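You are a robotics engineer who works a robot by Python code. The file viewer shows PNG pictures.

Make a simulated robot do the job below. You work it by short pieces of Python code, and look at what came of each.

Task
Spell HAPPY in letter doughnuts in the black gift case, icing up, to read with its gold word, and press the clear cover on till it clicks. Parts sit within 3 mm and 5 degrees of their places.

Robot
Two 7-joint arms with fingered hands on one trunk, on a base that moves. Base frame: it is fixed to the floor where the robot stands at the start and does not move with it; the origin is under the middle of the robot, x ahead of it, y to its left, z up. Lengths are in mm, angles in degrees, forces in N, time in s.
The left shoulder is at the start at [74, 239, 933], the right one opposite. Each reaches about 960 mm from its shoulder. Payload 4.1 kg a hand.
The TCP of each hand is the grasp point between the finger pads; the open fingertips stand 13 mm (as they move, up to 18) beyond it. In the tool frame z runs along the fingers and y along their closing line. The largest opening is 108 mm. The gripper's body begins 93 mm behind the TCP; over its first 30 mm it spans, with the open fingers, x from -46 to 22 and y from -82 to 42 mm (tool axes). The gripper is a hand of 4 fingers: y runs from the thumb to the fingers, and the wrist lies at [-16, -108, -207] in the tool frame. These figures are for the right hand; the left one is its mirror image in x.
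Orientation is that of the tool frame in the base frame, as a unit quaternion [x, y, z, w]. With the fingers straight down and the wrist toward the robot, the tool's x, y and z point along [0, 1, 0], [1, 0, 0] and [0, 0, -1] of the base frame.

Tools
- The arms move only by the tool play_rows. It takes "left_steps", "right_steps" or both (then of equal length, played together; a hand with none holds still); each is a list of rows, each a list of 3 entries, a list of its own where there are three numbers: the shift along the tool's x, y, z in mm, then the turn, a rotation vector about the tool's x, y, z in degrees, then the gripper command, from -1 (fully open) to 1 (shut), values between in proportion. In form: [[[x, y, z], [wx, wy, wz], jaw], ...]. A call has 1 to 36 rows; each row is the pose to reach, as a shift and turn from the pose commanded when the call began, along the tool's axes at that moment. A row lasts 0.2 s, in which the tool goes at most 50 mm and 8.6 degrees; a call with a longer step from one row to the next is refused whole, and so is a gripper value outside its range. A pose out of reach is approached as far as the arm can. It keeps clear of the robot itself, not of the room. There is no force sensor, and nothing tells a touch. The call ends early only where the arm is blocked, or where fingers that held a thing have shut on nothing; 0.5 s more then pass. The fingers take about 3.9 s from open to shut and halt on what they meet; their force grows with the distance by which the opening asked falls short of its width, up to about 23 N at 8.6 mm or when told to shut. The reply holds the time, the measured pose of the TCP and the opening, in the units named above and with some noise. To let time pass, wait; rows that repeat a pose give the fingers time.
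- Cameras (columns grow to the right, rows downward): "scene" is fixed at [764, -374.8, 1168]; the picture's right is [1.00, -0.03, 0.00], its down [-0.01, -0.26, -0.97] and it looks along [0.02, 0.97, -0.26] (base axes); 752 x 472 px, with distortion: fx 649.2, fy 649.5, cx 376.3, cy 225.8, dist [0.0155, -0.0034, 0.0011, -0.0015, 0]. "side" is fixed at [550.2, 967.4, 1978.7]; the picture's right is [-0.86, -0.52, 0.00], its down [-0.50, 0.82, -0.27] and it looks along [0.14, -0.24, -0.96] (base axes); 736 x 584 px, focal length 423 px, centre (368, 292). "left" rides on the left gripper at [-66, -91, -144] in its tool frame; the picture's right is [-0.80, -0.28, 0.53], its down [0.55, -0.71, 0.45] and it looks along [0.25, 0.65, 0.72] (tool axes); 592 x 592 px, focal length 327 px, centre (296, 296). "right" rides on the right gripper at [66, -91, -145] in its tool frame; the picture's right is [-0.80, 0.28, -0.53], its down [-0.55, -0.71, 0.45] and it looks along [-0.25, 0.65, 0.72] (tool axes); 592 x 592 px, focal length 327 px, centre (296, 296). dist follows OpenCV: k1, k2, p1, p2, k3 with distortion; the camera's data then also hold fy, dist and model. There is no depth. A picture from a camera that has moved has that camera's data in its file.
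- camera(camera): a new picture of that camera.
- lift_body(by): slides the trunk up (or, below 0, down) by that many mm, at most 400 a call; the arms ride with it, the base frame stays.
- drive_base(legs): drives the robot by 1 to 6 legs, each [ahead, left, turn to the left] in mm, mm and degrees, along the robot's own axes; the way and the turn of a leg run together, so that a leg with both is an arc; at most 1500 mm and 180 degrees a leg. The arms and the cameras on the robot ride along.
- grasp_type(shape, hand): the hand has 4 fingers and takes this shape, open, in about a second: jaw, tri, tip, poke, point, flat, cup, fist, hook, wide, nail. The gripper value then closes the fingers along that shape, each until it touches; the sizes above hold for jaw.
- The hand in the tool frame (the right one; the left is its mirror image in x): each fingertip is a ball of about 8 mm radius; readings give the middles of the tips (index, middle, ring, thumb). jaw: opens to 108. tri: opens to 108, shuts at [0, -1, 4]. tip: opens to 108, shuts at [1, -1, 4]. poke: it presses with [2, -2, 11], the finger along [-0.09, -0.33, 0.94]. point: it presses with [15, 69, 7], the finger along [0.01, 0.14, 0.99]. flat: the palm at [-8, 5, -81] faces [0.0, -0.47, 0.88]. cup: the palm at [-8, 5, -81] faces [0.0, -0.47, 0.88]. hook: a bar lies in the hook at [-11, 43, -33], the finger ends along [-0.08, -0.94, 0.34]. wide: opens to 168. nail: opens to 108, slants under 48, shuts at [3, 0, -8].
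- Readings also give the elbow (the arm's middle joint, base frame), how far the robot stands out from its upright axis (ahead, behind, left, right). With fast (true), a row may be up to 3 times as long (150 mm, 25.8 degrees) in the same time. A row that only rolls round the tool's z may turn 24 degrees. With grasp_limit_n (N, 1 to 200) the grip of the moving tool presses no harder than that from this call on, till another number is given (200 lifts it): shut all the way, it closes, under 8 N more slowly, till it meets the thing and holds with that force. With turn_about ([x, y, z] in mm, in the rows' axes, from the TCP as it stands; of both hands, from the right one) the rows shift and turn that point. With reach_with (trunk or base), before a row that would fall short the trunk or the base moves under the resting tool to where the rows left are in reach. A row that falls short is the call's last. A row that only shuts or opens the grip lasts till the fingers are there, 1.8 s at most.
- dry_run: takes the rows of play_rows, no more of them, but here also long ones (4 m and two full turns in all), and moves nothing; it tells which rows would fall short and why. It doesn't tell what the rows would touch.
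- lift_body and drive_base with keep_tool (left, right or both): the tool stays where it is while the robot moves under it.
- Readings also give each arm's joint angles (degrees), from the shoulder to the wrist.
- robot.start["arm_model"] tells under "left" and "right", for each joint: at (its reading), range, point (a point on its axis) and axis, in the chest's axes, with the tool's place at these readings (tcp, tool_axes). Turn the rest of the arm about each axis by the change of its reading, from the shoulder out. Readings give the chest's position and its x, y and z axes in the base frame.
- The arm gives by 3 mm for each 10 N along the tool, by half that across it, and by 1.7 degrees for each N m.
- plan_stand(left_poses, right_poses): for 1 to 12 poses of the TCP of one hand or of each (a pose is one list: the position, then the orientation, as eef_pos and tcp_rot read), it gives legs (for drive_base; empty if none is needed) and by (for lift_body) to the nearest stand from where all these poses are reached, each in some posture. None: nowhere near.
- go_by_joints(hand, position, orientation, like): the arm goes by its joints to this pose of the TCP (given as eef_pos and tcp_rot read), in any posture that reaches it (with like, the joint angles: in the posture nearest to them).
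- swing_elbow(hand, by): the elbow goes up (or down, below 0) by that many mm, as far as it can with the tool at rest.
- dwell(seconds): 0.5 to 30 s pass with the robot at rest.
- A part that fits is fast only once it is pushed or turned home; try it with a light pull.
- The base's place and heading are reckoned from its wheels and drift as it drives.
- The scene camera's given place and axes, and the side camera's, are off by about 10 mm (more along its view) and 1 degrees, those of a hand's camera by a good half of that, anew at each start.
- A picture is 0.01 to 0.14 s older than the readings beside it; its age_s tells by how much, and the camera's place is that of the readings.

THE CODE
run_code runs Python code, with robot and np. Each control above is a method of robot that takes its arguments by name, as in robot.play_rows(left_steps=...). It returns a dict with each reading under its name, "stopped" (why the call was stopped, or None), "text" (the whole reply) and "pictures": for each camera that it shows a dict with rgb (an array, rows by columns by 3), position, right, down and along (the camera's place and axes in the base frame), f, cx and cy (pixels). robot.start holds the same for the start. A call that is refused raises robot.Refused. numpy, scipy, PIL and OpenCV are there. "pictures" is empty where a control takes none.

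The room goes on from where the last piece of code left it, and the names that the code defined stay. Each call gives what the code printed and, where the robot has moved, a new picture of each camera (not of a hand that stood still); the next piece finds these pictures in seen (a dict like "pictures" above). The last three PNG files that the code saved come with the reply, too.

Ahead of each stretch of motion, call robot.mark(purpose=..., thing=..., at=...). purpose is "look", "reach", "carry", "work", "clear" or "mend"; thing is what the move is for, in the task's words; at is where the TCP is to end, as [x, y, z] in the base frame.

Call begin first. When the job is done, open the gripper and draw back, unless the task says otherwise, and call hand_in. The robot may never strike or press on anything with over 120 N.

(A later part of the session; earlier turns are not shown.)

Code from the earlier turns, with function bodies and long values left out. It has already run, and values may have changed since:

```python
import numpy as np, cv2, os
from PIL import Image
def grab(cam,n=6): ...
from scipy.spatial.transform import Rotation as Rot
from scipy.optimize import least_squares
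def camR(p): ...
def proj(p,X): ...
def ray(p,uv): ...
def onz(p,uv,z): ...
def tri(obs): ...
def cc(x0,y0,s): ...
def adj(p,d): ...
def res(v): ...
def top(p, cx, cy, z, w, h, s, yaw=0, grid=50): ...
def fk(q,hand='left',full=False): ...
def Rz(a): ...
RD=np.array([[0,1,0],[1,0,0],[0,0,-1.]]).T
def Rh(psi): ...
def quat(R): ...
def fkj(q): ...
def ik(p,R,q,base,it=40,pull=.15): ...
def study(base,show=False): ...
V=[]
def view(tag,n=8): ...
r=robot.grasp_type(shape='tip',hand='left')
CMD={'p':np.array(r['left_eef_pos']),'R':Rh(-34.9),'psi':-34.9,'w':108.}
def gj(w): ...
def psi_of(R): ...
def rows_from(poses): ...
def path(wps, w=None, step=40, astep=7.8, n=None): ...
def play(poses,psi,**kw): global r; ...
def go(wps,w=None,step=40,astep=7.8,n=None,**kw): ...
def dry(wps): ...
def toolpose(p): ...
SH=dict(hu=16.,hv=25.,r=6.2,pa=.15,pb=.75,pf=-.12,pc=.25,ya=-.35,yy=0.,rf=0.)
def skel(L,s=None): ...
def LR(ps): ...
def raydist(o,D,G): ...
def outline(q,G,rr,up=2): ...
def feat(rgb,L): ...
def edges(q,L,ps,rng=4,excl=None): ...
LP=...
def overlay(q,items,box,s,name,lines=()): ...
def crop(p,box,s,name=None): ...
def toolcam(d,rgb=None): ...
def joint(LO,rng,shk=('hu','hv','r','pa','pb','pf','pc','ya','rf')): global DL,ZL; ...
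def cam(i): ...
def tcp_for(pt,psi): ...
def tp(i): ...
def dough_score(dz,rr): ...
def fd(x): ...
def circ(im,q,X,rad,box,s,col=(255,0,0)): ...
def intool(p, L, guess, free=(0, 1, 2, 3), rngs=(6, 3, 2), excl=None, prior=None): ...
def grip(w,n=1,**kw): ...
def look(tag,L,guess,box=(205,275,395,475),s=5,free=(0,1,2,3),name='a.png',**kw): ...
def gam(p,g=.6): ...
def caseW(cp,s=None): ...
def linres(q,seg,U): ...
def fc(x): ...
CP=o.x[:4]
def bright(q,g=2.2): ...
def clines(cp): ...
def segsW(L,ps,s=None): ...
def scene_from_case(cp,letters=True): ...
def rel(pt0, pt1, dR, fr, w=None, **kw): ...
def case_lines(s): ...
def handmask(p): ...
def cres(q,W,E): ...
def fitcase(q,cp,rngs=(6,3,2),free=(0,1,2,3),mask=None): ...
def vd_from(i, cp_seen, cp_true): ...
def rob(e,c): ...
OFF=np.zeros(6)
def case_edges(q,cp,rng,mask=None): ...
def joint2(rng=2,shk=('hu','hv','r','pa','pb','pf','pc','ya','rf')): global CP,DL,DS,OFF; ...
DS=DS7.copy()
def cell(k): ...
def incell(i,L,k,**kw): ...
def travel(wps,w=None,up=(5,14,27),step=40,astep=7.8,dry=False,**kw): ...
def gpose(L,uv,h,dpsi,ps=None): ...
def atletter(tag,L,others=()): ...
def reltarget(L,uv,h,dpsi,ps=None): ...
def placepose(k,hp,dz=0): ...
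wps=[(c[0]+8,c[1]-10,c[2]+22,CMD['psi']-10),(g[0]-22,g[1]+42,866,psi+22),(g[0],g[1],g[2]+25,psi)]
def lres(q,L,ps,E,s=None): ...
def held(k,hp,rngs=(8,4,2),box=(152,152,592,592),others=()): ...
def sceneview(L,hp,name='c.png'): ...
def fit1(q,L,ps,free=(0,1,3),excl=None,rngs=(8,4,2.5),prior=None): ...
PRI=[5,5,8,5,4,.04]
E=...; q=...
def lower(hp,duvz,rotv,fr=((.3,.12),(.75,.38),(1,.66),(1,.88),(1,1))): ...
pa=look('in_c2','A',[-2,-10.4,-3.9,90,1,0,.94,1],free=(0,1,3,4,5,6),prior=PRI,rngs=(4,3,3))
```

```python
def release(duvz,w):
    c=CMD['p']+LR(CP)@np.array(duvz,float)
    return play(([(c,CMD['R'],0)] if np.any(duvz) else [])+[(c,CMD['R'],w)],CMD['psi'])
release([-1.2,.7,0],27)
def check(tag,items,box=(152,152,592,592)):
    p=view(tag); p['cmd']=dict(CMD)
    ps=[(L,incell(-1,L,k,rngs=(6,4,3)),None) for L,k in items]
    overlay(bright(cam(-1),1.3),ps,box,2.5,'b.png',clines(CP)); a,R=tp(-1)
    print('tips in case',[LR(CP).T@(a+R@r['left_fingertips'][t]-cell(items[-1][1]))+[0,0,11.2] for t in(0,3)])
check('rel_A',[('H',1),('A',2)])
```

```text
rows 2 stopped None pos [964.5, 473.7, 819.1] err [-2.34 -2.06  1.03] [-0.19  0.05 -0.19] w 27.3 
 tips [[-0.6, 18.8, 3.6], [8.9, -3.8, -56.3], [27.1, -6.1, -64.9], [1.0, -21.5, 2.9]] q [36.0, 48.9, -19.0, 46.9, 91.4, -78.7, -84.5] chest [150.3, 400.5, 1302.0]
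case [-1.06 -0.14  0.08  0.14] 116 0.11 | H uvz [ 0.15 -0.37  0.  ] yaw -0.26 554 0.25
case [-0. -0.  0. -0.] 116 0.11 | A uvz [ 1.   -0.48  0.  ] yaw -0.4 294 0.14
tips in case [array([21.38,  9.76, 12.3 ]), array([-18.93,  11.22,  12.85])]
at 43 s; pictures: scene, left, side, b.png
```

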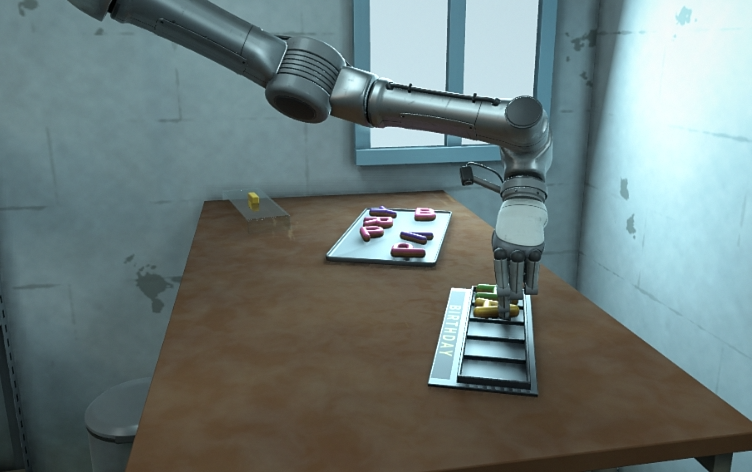

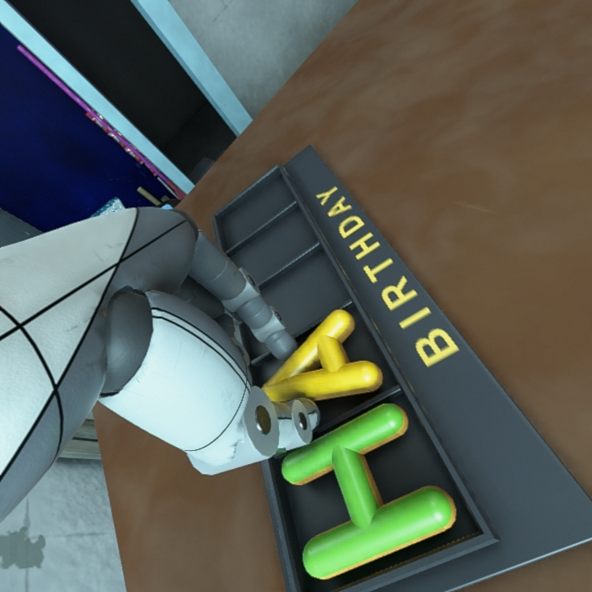

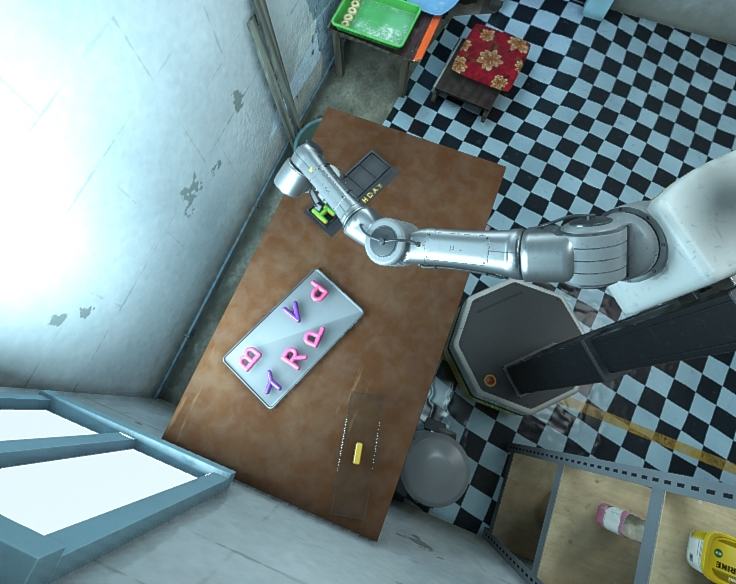

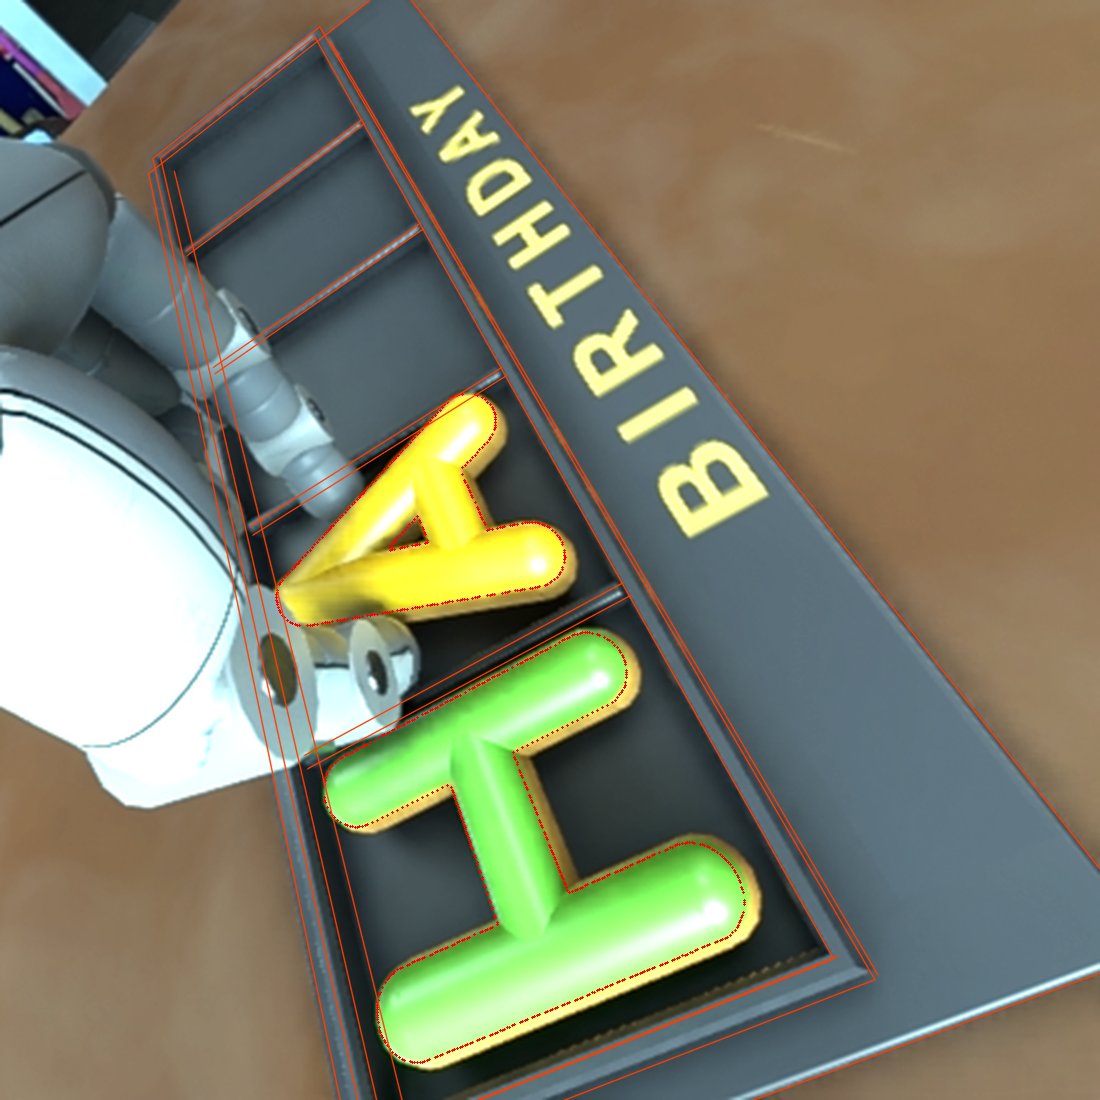

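```python
MID=np.array([0.5,-1.0,3.6]); OFF[:3]=[-2.2,.2,1.2]
g,psi=gpose('P1',(0,11),13,-90); print(LP['P1'],g,psi)
c=CMD['p']; wps=[(c[0]-8,c[1]+14,c[2]+45,CMD['psi']+12),(g[0]+10,g[1]-22,864,psi-14),(g[0],g[1],g[2]+22,psi)]
travel(wps,w=59,dry=True)
robot.mark(purpose='reach',thing='letter doughnut P',at=[float(x) for x in g])
travel(wps,w=59)
pp=atletter('pre_P1','P1',['V'])
```

```text
[846.94 759.4  815.41 172.37] [838.86 761.59 819.61] 82.37333395386224
29 every row is in reach
left fingertips at the last pose, as now bent (base frame): [[841.0, 780.0, 839.0], [828.0, 758.0, 899.0], [810.0, 759.0, 908.0], [833.0, 739.0, 840.0]]
rows 29 stopped None pos [837.2, 762.2, 842.5] err [-1.66  0.61  0.89] [ 0.02  0.23 -0.28] w 57.5 
 tips [[0.4, 37.1, 4.1], [8.9, -4.1, -50.7], [26.6, -7.5, -59.4], [4.6, -37.1, 3.4]] q [-1.0, 32.0, 16.5, 92.7, -6.1, -106.4, 95.2] chest [150.4, 399.5, 1302.2]
17 P1 [846.75 759.86 815.41 173.03] [-0.19  0.46  0.    0.66] 300 0.18
17 V [864.65 845.22 815.41 -27.21] [-0.73  0.58  0.   -0.02] 139 0.12
at 50 s; pictures: scene, left, side, a.png
```

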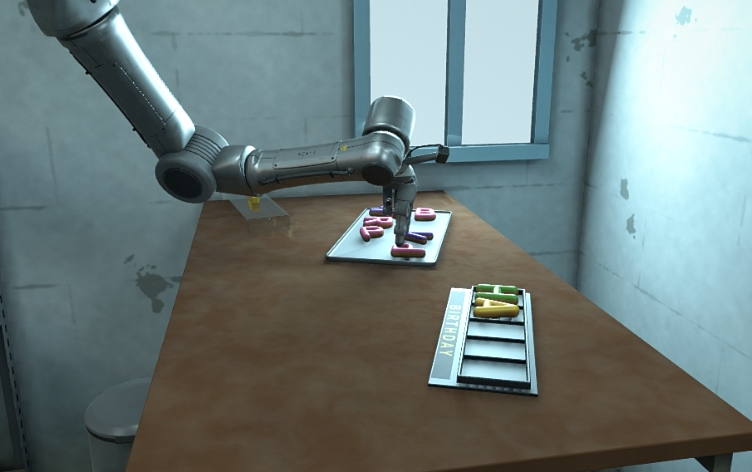

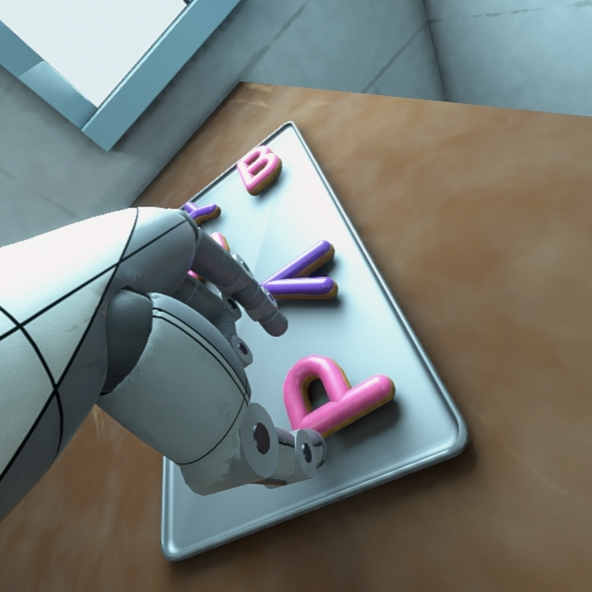

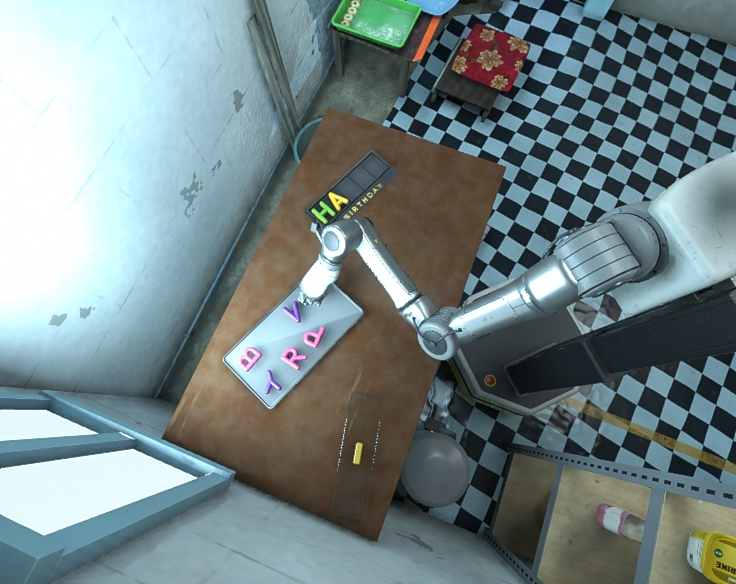

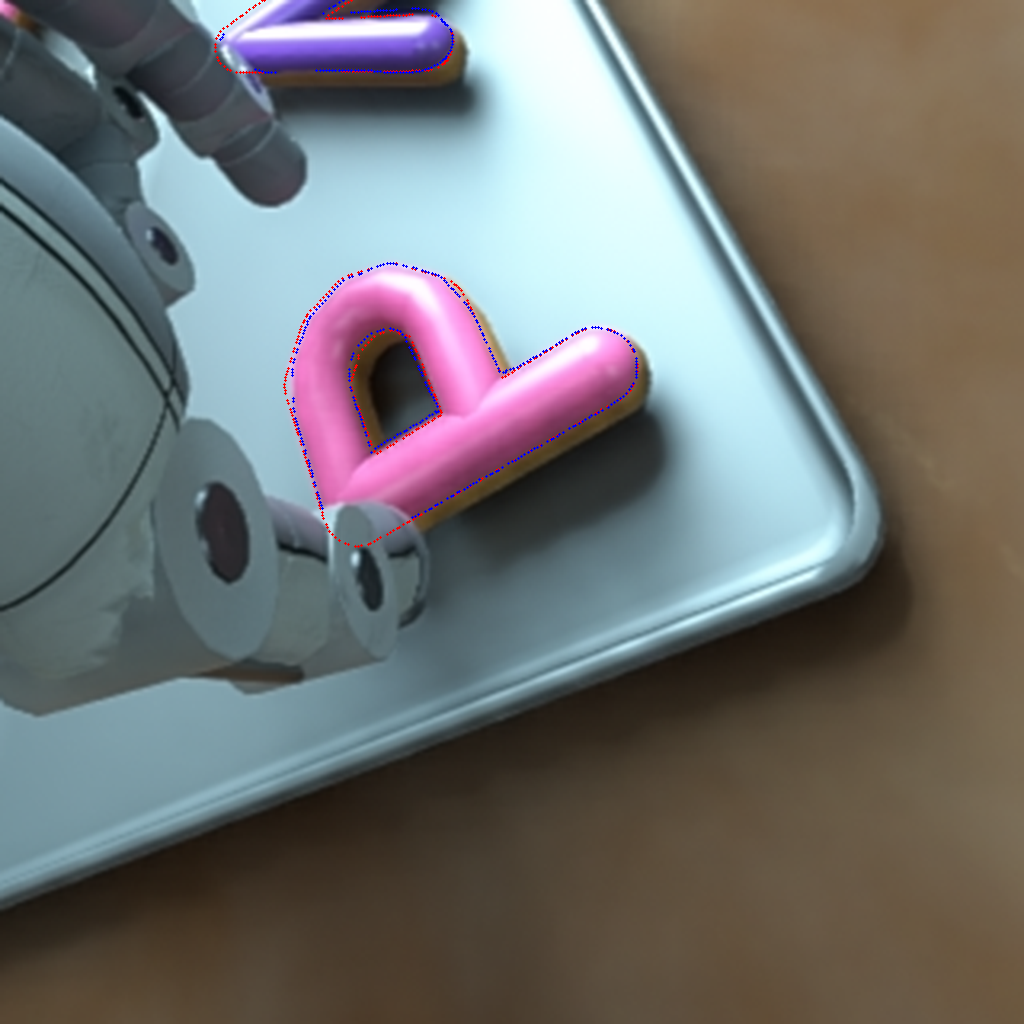

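```python
MID=np.array([1.6,-0.4,3.6])
g,psi=reltarget('P1',(0,11),13,-88,pp)
go([(*g,psi)],step=10)
grip(0,1,grasp_limit_n=2.5)
pp=look('grip_P1','P1',[-.5,-9.4,-5.4,88,0,0,.97,1],free=(0,1,3,4,5,6),prior=PRI,rngs=(5,3,2))
```

```text
move [ -0.19  -2.2  -21.16] 3.03 off now [-1.21  2.07  0.36]
rows 4 stopped None pos [837.5, 758.7, 820.1] err [-1.17 -0.68 -0.35] [-0.11  0.   -0.21] w 57.5 
 tips [[0.4, 37.1, 4.1], [8.9, -4.1, -50.7], [26.6, -7.5, -59.4], [4.6, -37.1, 3.4]] q [-0.1, 30.4, 16.3, 89.2, -7.5, -105.1, 98.3] chest [150.3, 399.4, 1302.2]
rows 1 stopped None pos [836.2, 759.5, 821.1] err [-2.47  0.12  0.65] [-0.11  0.   -0.21] w 41.6 
 tips [[-0.8, 27.2, 3.7], [8.8, -4.1, -56.4], [26.9, -6.9, -63.4], [2.5, -29.7, 2.3]] q [-0.1, 30.3, 16.3, 89.4, -7.6, -105.2, 98.3] chest [150.3, 399.4, 1302.2]
grip_P1 18 in tool [  0.04 -10.07  -5.4   86.61   0.19   2.4    0.95   1.  ] 264 0.18 tool [835.44 760.48 820.87]
at 53 s; pictures: scene, left, side, a.png
```

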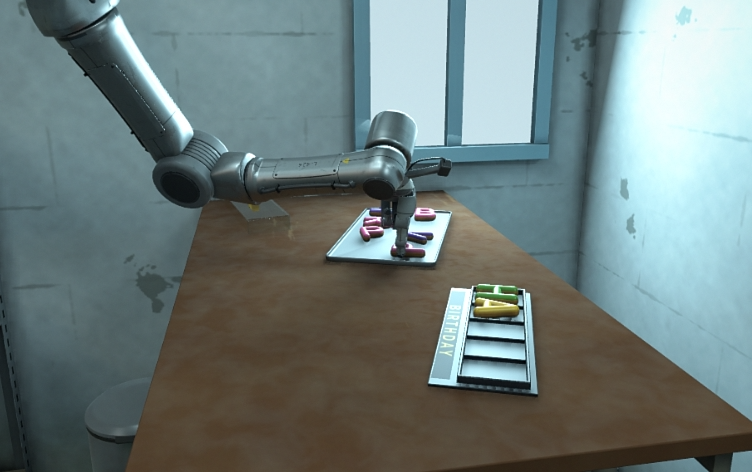

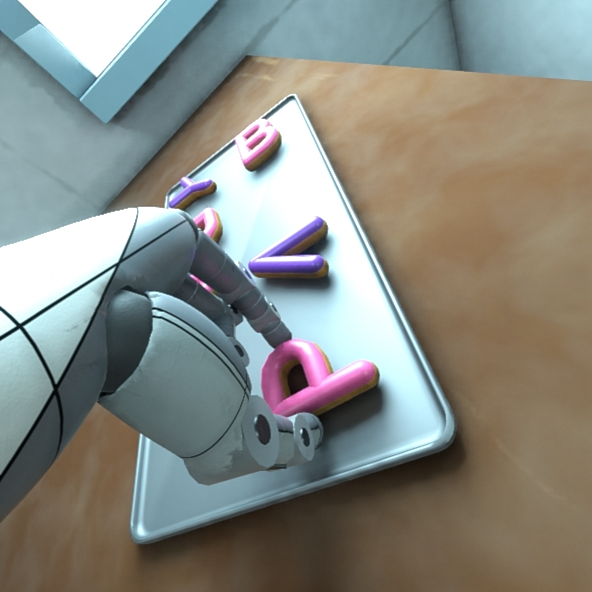

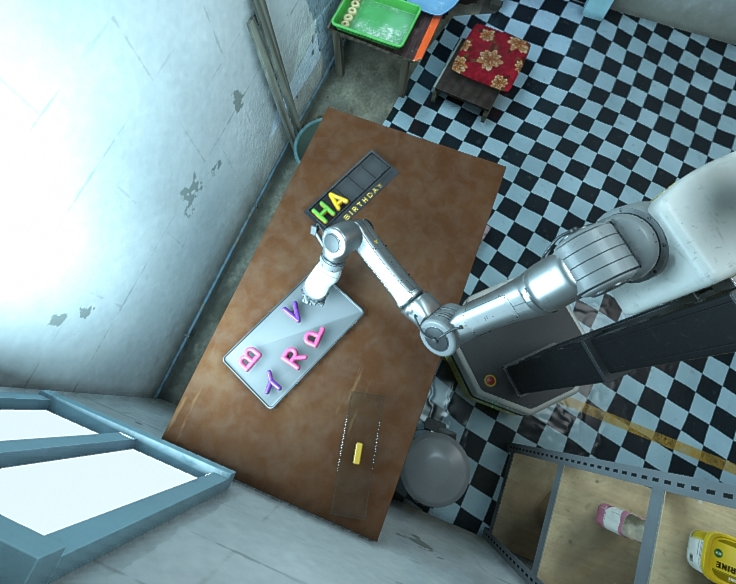

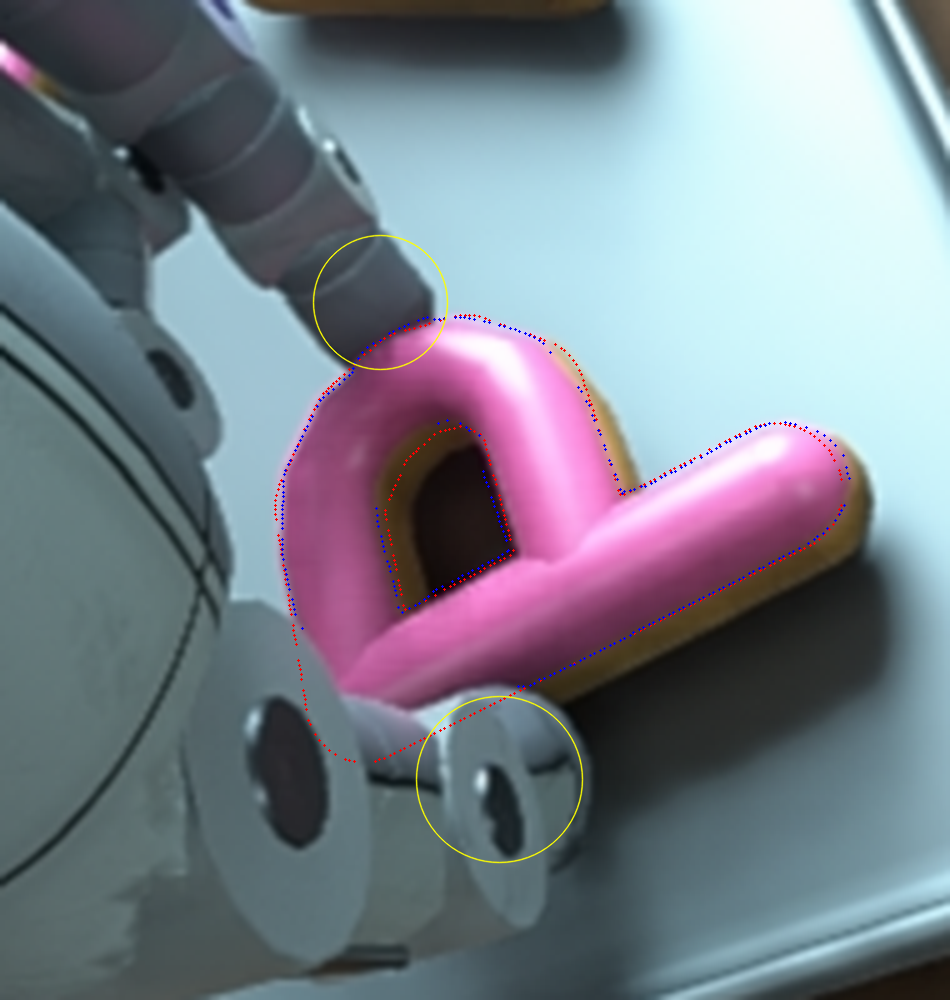

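```python
OFF[:3]=[-2.8,-.1,1.4]
g,psi=placepose(4,pp); print(g,psi)
robot.mark(purpose='carry',thing='letter doughnut P',at=[float(x) for x in g])
c=CMD['p']; wps=[(c[0]+4,c[1]-14,c[2]+38,CMD['psi']-12),(g[0]-10,g[1]+40,862,psi+18),(g[0],g[1],g[2]+22,psi)]
travel(wps,up=(3,10,21),dry=True)
travel(wps,up=(3,10,21))
pp=look('over_c4','P1',pp,free=(0,1,3,4,5,6),prior=PRI,rngs=(6,4,3,2))
uvz,rot=held(4,pp,others=[('H',1),('A',2)]); sceneview('P1',pp); incell(-1,'A',2);
```

```text
[941.85 367.89 819.29] -99.083899362564
29 left hand would fall short: row 28, 29 (row 28: the arm is stretched; short by 7.0 mm and 140.0 degrees; another posture of the arm reaches the last pose; with reach_with the robot looks for a place from which the rows are in reach)
left fingertips at the last pose, as now bent (base frame): [[935.0, 340.0, 838.0], [949.0, 370.0, 898.0], [967.0, 370.0, 906.0], [946.0, 396.0, 839.0]]
rows 29 stopped None pos [940.8, 367.9, 842.7] err [-1.05  0.01  1.41] [ 0.11 -0.12 -0.09] w 37.0 
 tips [[-0.5, 25.6, 5.1], [8.8, -4.1, -56.4], [26.9, -6.9, -63.4], [2.0, -28.2, 3.1]] q [35.3, 49.0, -27.4, 65.7, 89.9, -68.5, -63.6] chest [151.8, 399.4, 1303.8]
over_c4 19 in tool [ -0.78 -10.42  -5.4   88.77   2.66   3.65   0.92   1.  ] 274 0.2 tool [940.41 365.87 842.44]
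case [ 1.55 -1.41  2.72  0.22] 89 0.78 off [-3.2  -0.61 -1.57] uvz [-0.25 -0.7  19.05] rot [2.48 3.73 1.97]
tips in cell [array([25.53, 10.69, 30.51]), array([-28.33,  10.18,  32.55])]
case [-0.65 -1.77 -3.39 -0.01] 96 0.16 | A uvz [0.54 0.08 0.  ] yaw -1.37 84 0.08
at 60 s; pictures: scene, left, side, a.png, b.png, c.png
```

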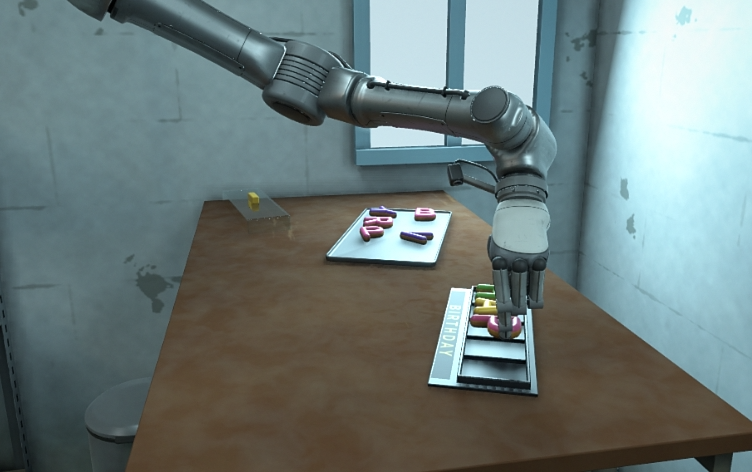

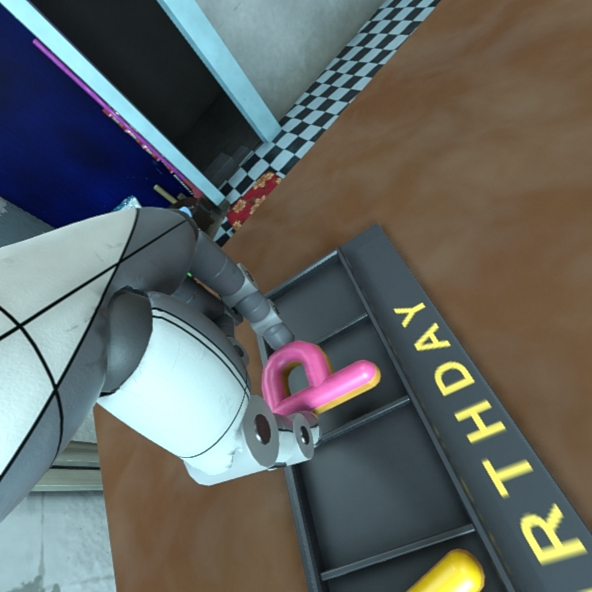

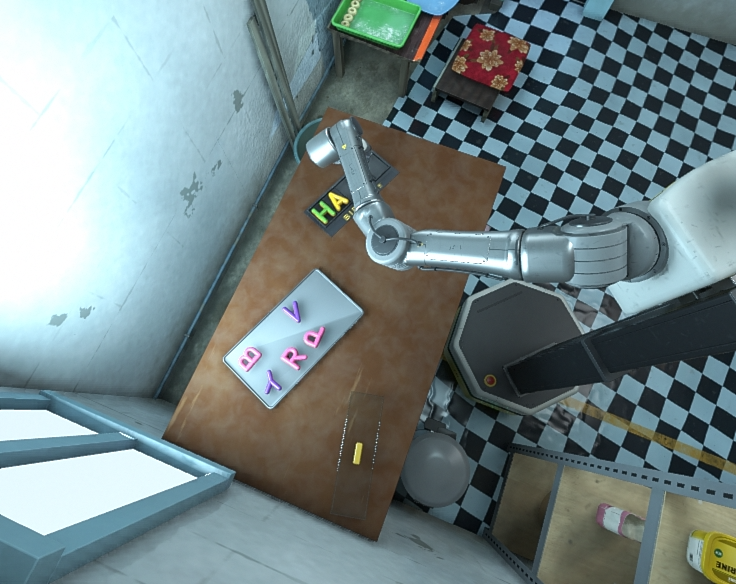

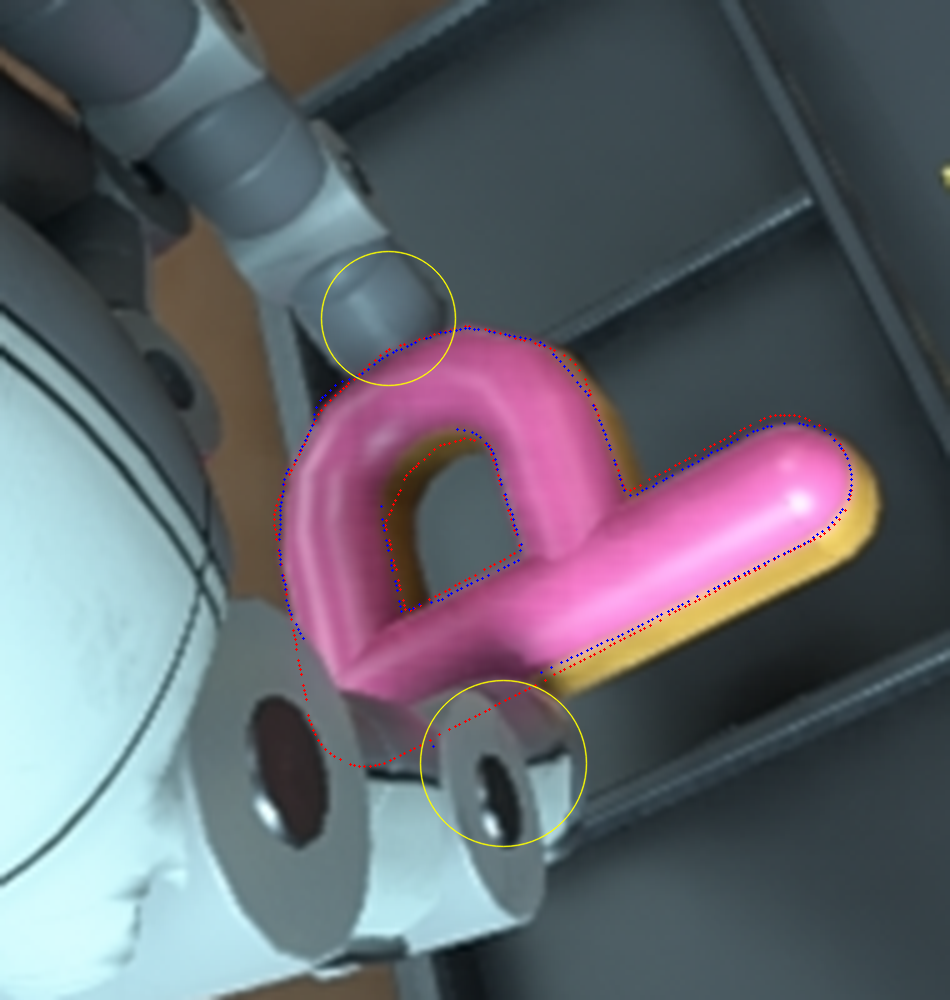

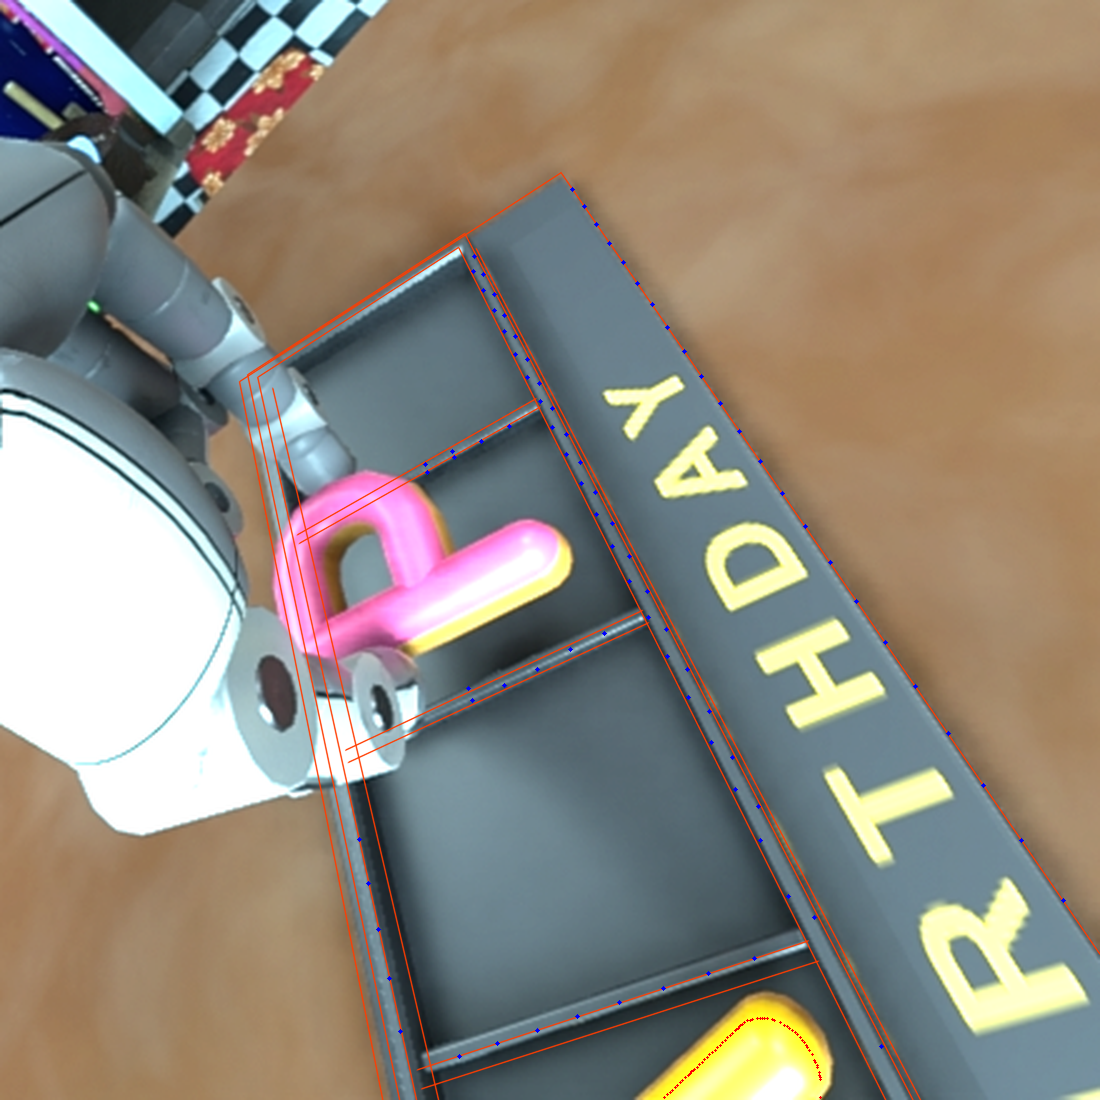

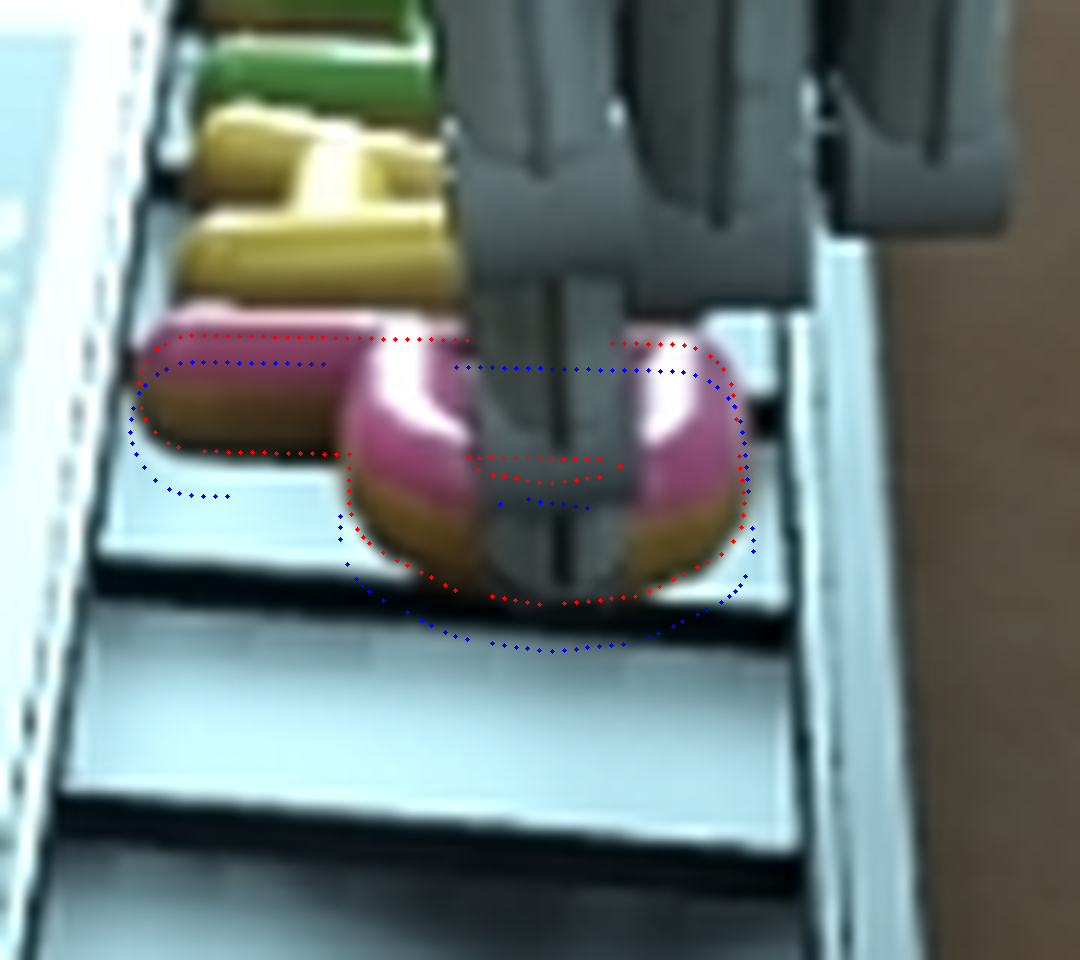

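```python
_fc=fitcase
def fitcase(q,cp,rngs=(6,3,2),free=(0,1,2,3),mask=None):
    best=None
    for d in([0,0,0],[2.5,0,0],[-2.5,0,0],[0,2.5,0],[0,-2.5,0]):
        c=np.array(cp,float); c[:3]+=LR(cp)@d; o=_fc(q,c,(6,4,3,2),free,mask)
        sc_=np.sum(np.abs(cres(q,caseW(o[0]),o[1]))<.4)
        if best is None or sc_>best[0]: best=(sc_,o)
    return best[1]
uvz,rot=held(4,pp,others=[('H',1),('A',2)]); sceneview('P1',pp)
for z in(-4.4,-5.4):
    p2=intool(V[-1],'P1',np.r_[pp[:2],z,pp[3],1.5,0,.9,1],free=(0,1,3,6),rngs=(4,3,2))[0]; a,R=tp(-1); Rl=R@RD.T
    print(p2,LR(CP).T@(a+Rl@p2[:3]-cell(4)),Rot.from_matrix(LR(CP).T@Rl@LR(p2)).as_rotvec(degrees=True))
sceneview('P1',p2,'a.png')
```

```text
case [-0.   -0.   -0.01  0.  ] 96 0.15 off [-2.55  1.16  1.83] uvz [-2.12 -0.45 22.45] rot [2.48 3.73 1.97]
tips in cell [array([23.66, 10.94, 33.91]), array([-30.2 ,  10.43,  35.95])]
[ -1.45 -10.79  -4.4   87.43   1.5    0.     0.86   1.  ] [-2.77 -0.85 23.45] [1.39 0.05 0.64]
[ -0.9  -10.4   -5.4   88.02   1.5    0.     0.88   1.  ] [-2.24 -0.42 22.45] [1.39 0.06 1.23]
at 60 s; pictures: b.png, c.png, a.png
```

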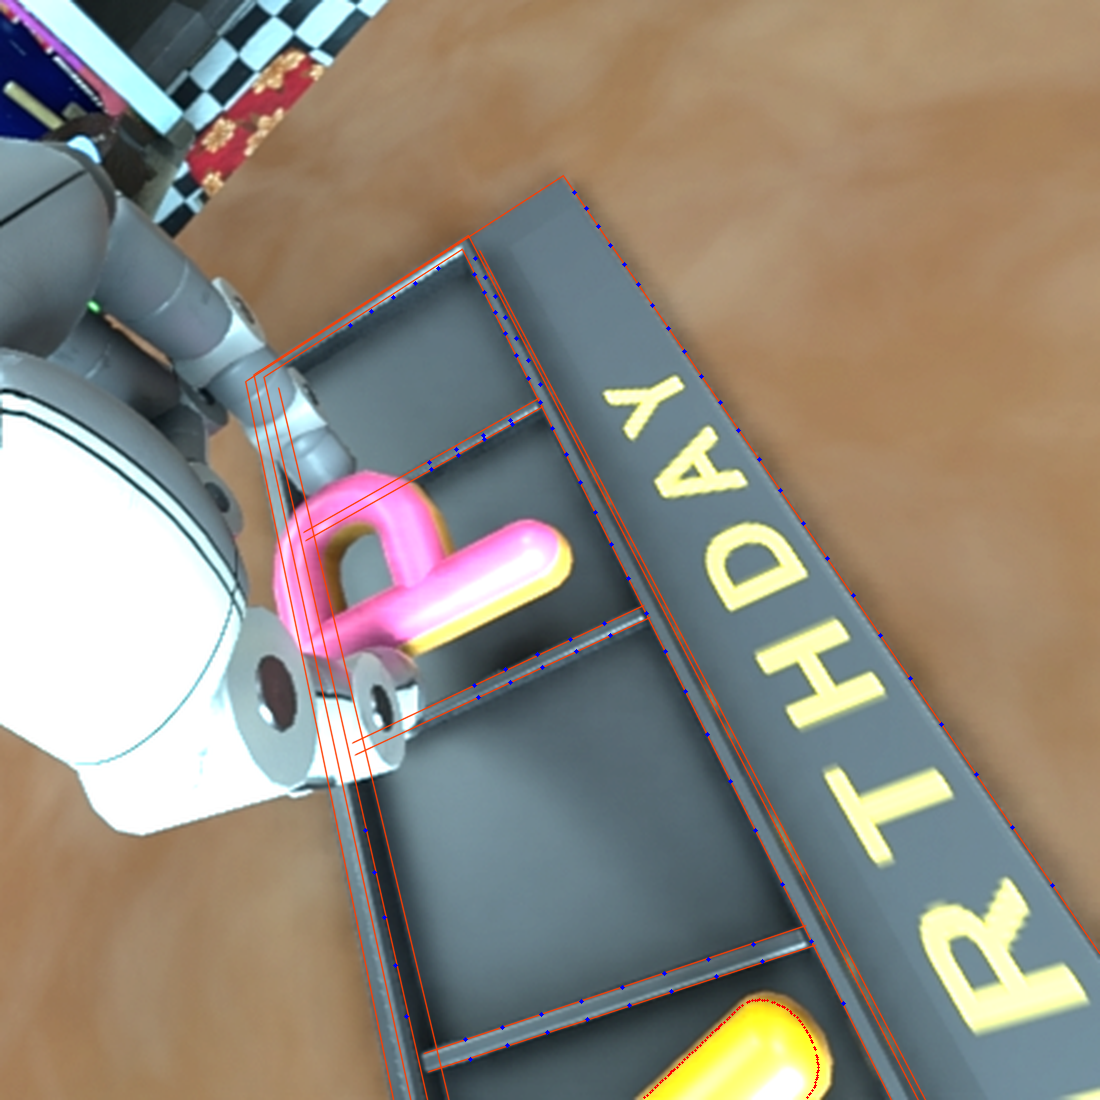

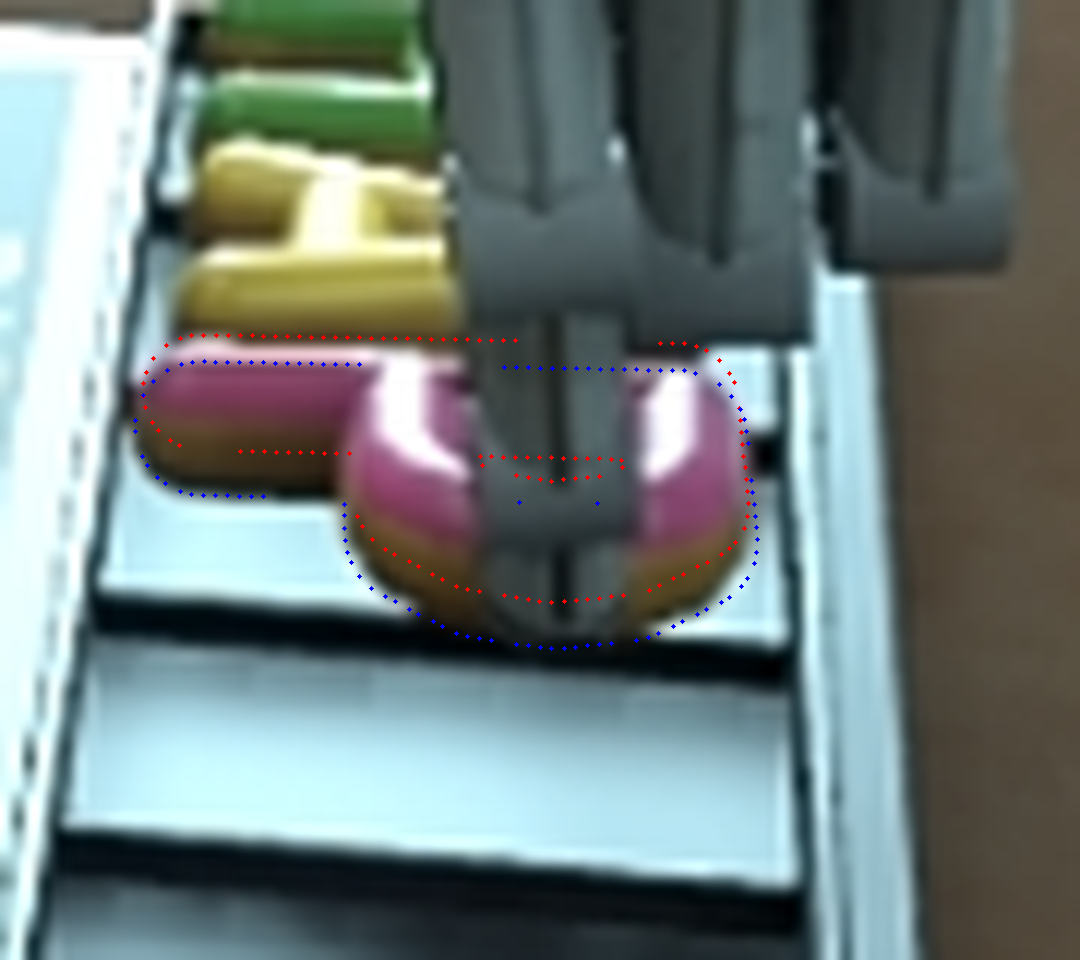

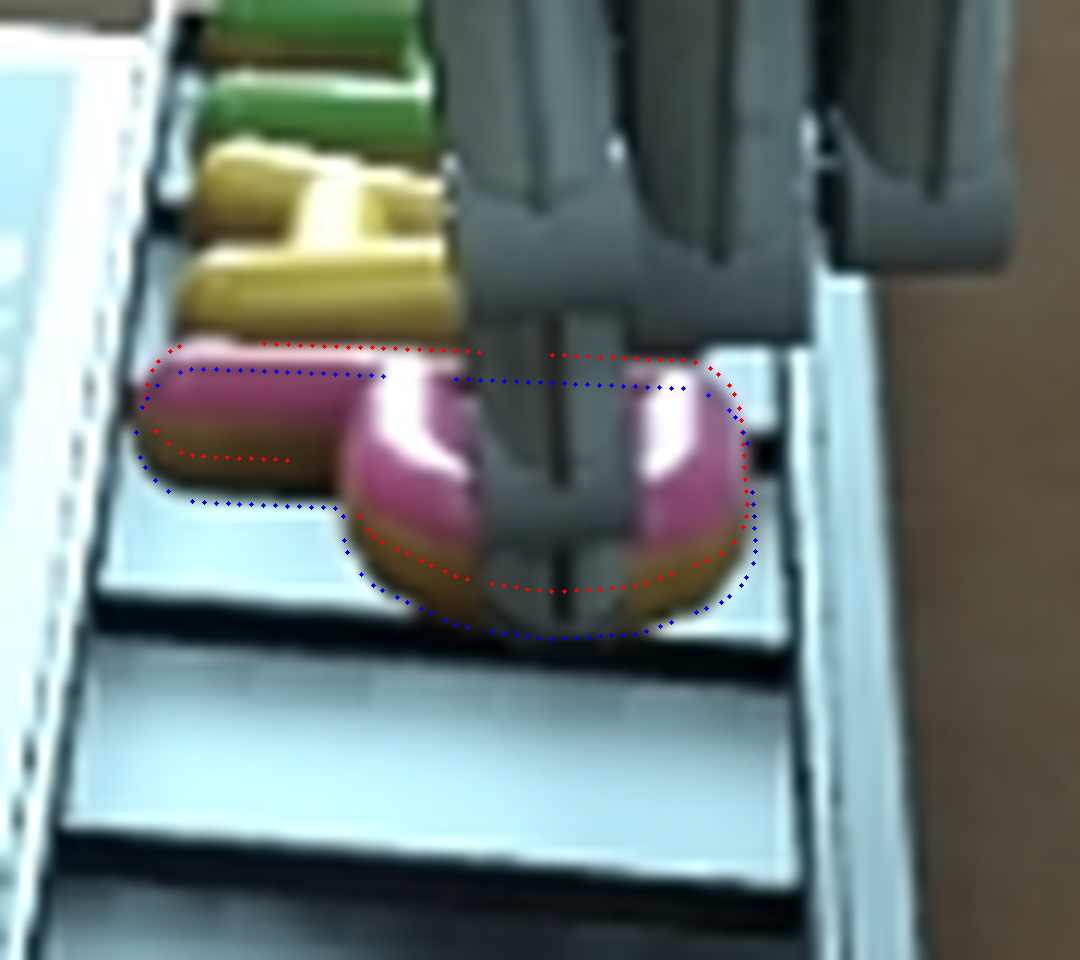

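```python
lower(pp,[1.6,.9,-21.2],[-2.2,-2.3,-1.7])
pp=look('in_c4','P1',pp,free=(0,1,3,4,5,6),prior=[5,5,8,3,1,.04],rngs=(4,3,2))
uvz,rot=held(4,pp,others=[('A',2),('P',4)]); sceneview('P1',pp)
```

```text
rows 5 stopped None pos [940.1, 366.5, 821.5] err [-2.49  0.53  1.8 ] [-0.1  -0.08 -0.23] w 36.7 
 tips [[-0.5, 25.6, 5.1], [8.8, -4.1, -56.4], [26.9, -6.9, -63.4], [2.0, -28.2, 3.1]] q [38.0, 45.5, -26.7, 55.2, 93.2, -71.4, -72.0] chest [150.0, 400.4, 1304.1]
in_c4 20 in tool [ -0.18 -10.54  -5.4   87.83   3.6    3.39   0.94   1.  ] 261 0.14 tool [938.92 364.83 821.83]
case [-0.67 -2.03 -0.94  0.08] 87 0.14 off [-3.08  0.89  3.07] uvz [ 0.47 -0.06  2.53] rot [ 1.23  0.85 -0.76]
tips in cell [array([25.97, 10.63, 14.7 ]), array([-27.91,  11.85,  14.29])]
at 61 s; pictures: scene, left, side, a.png, b.png, c.png
```

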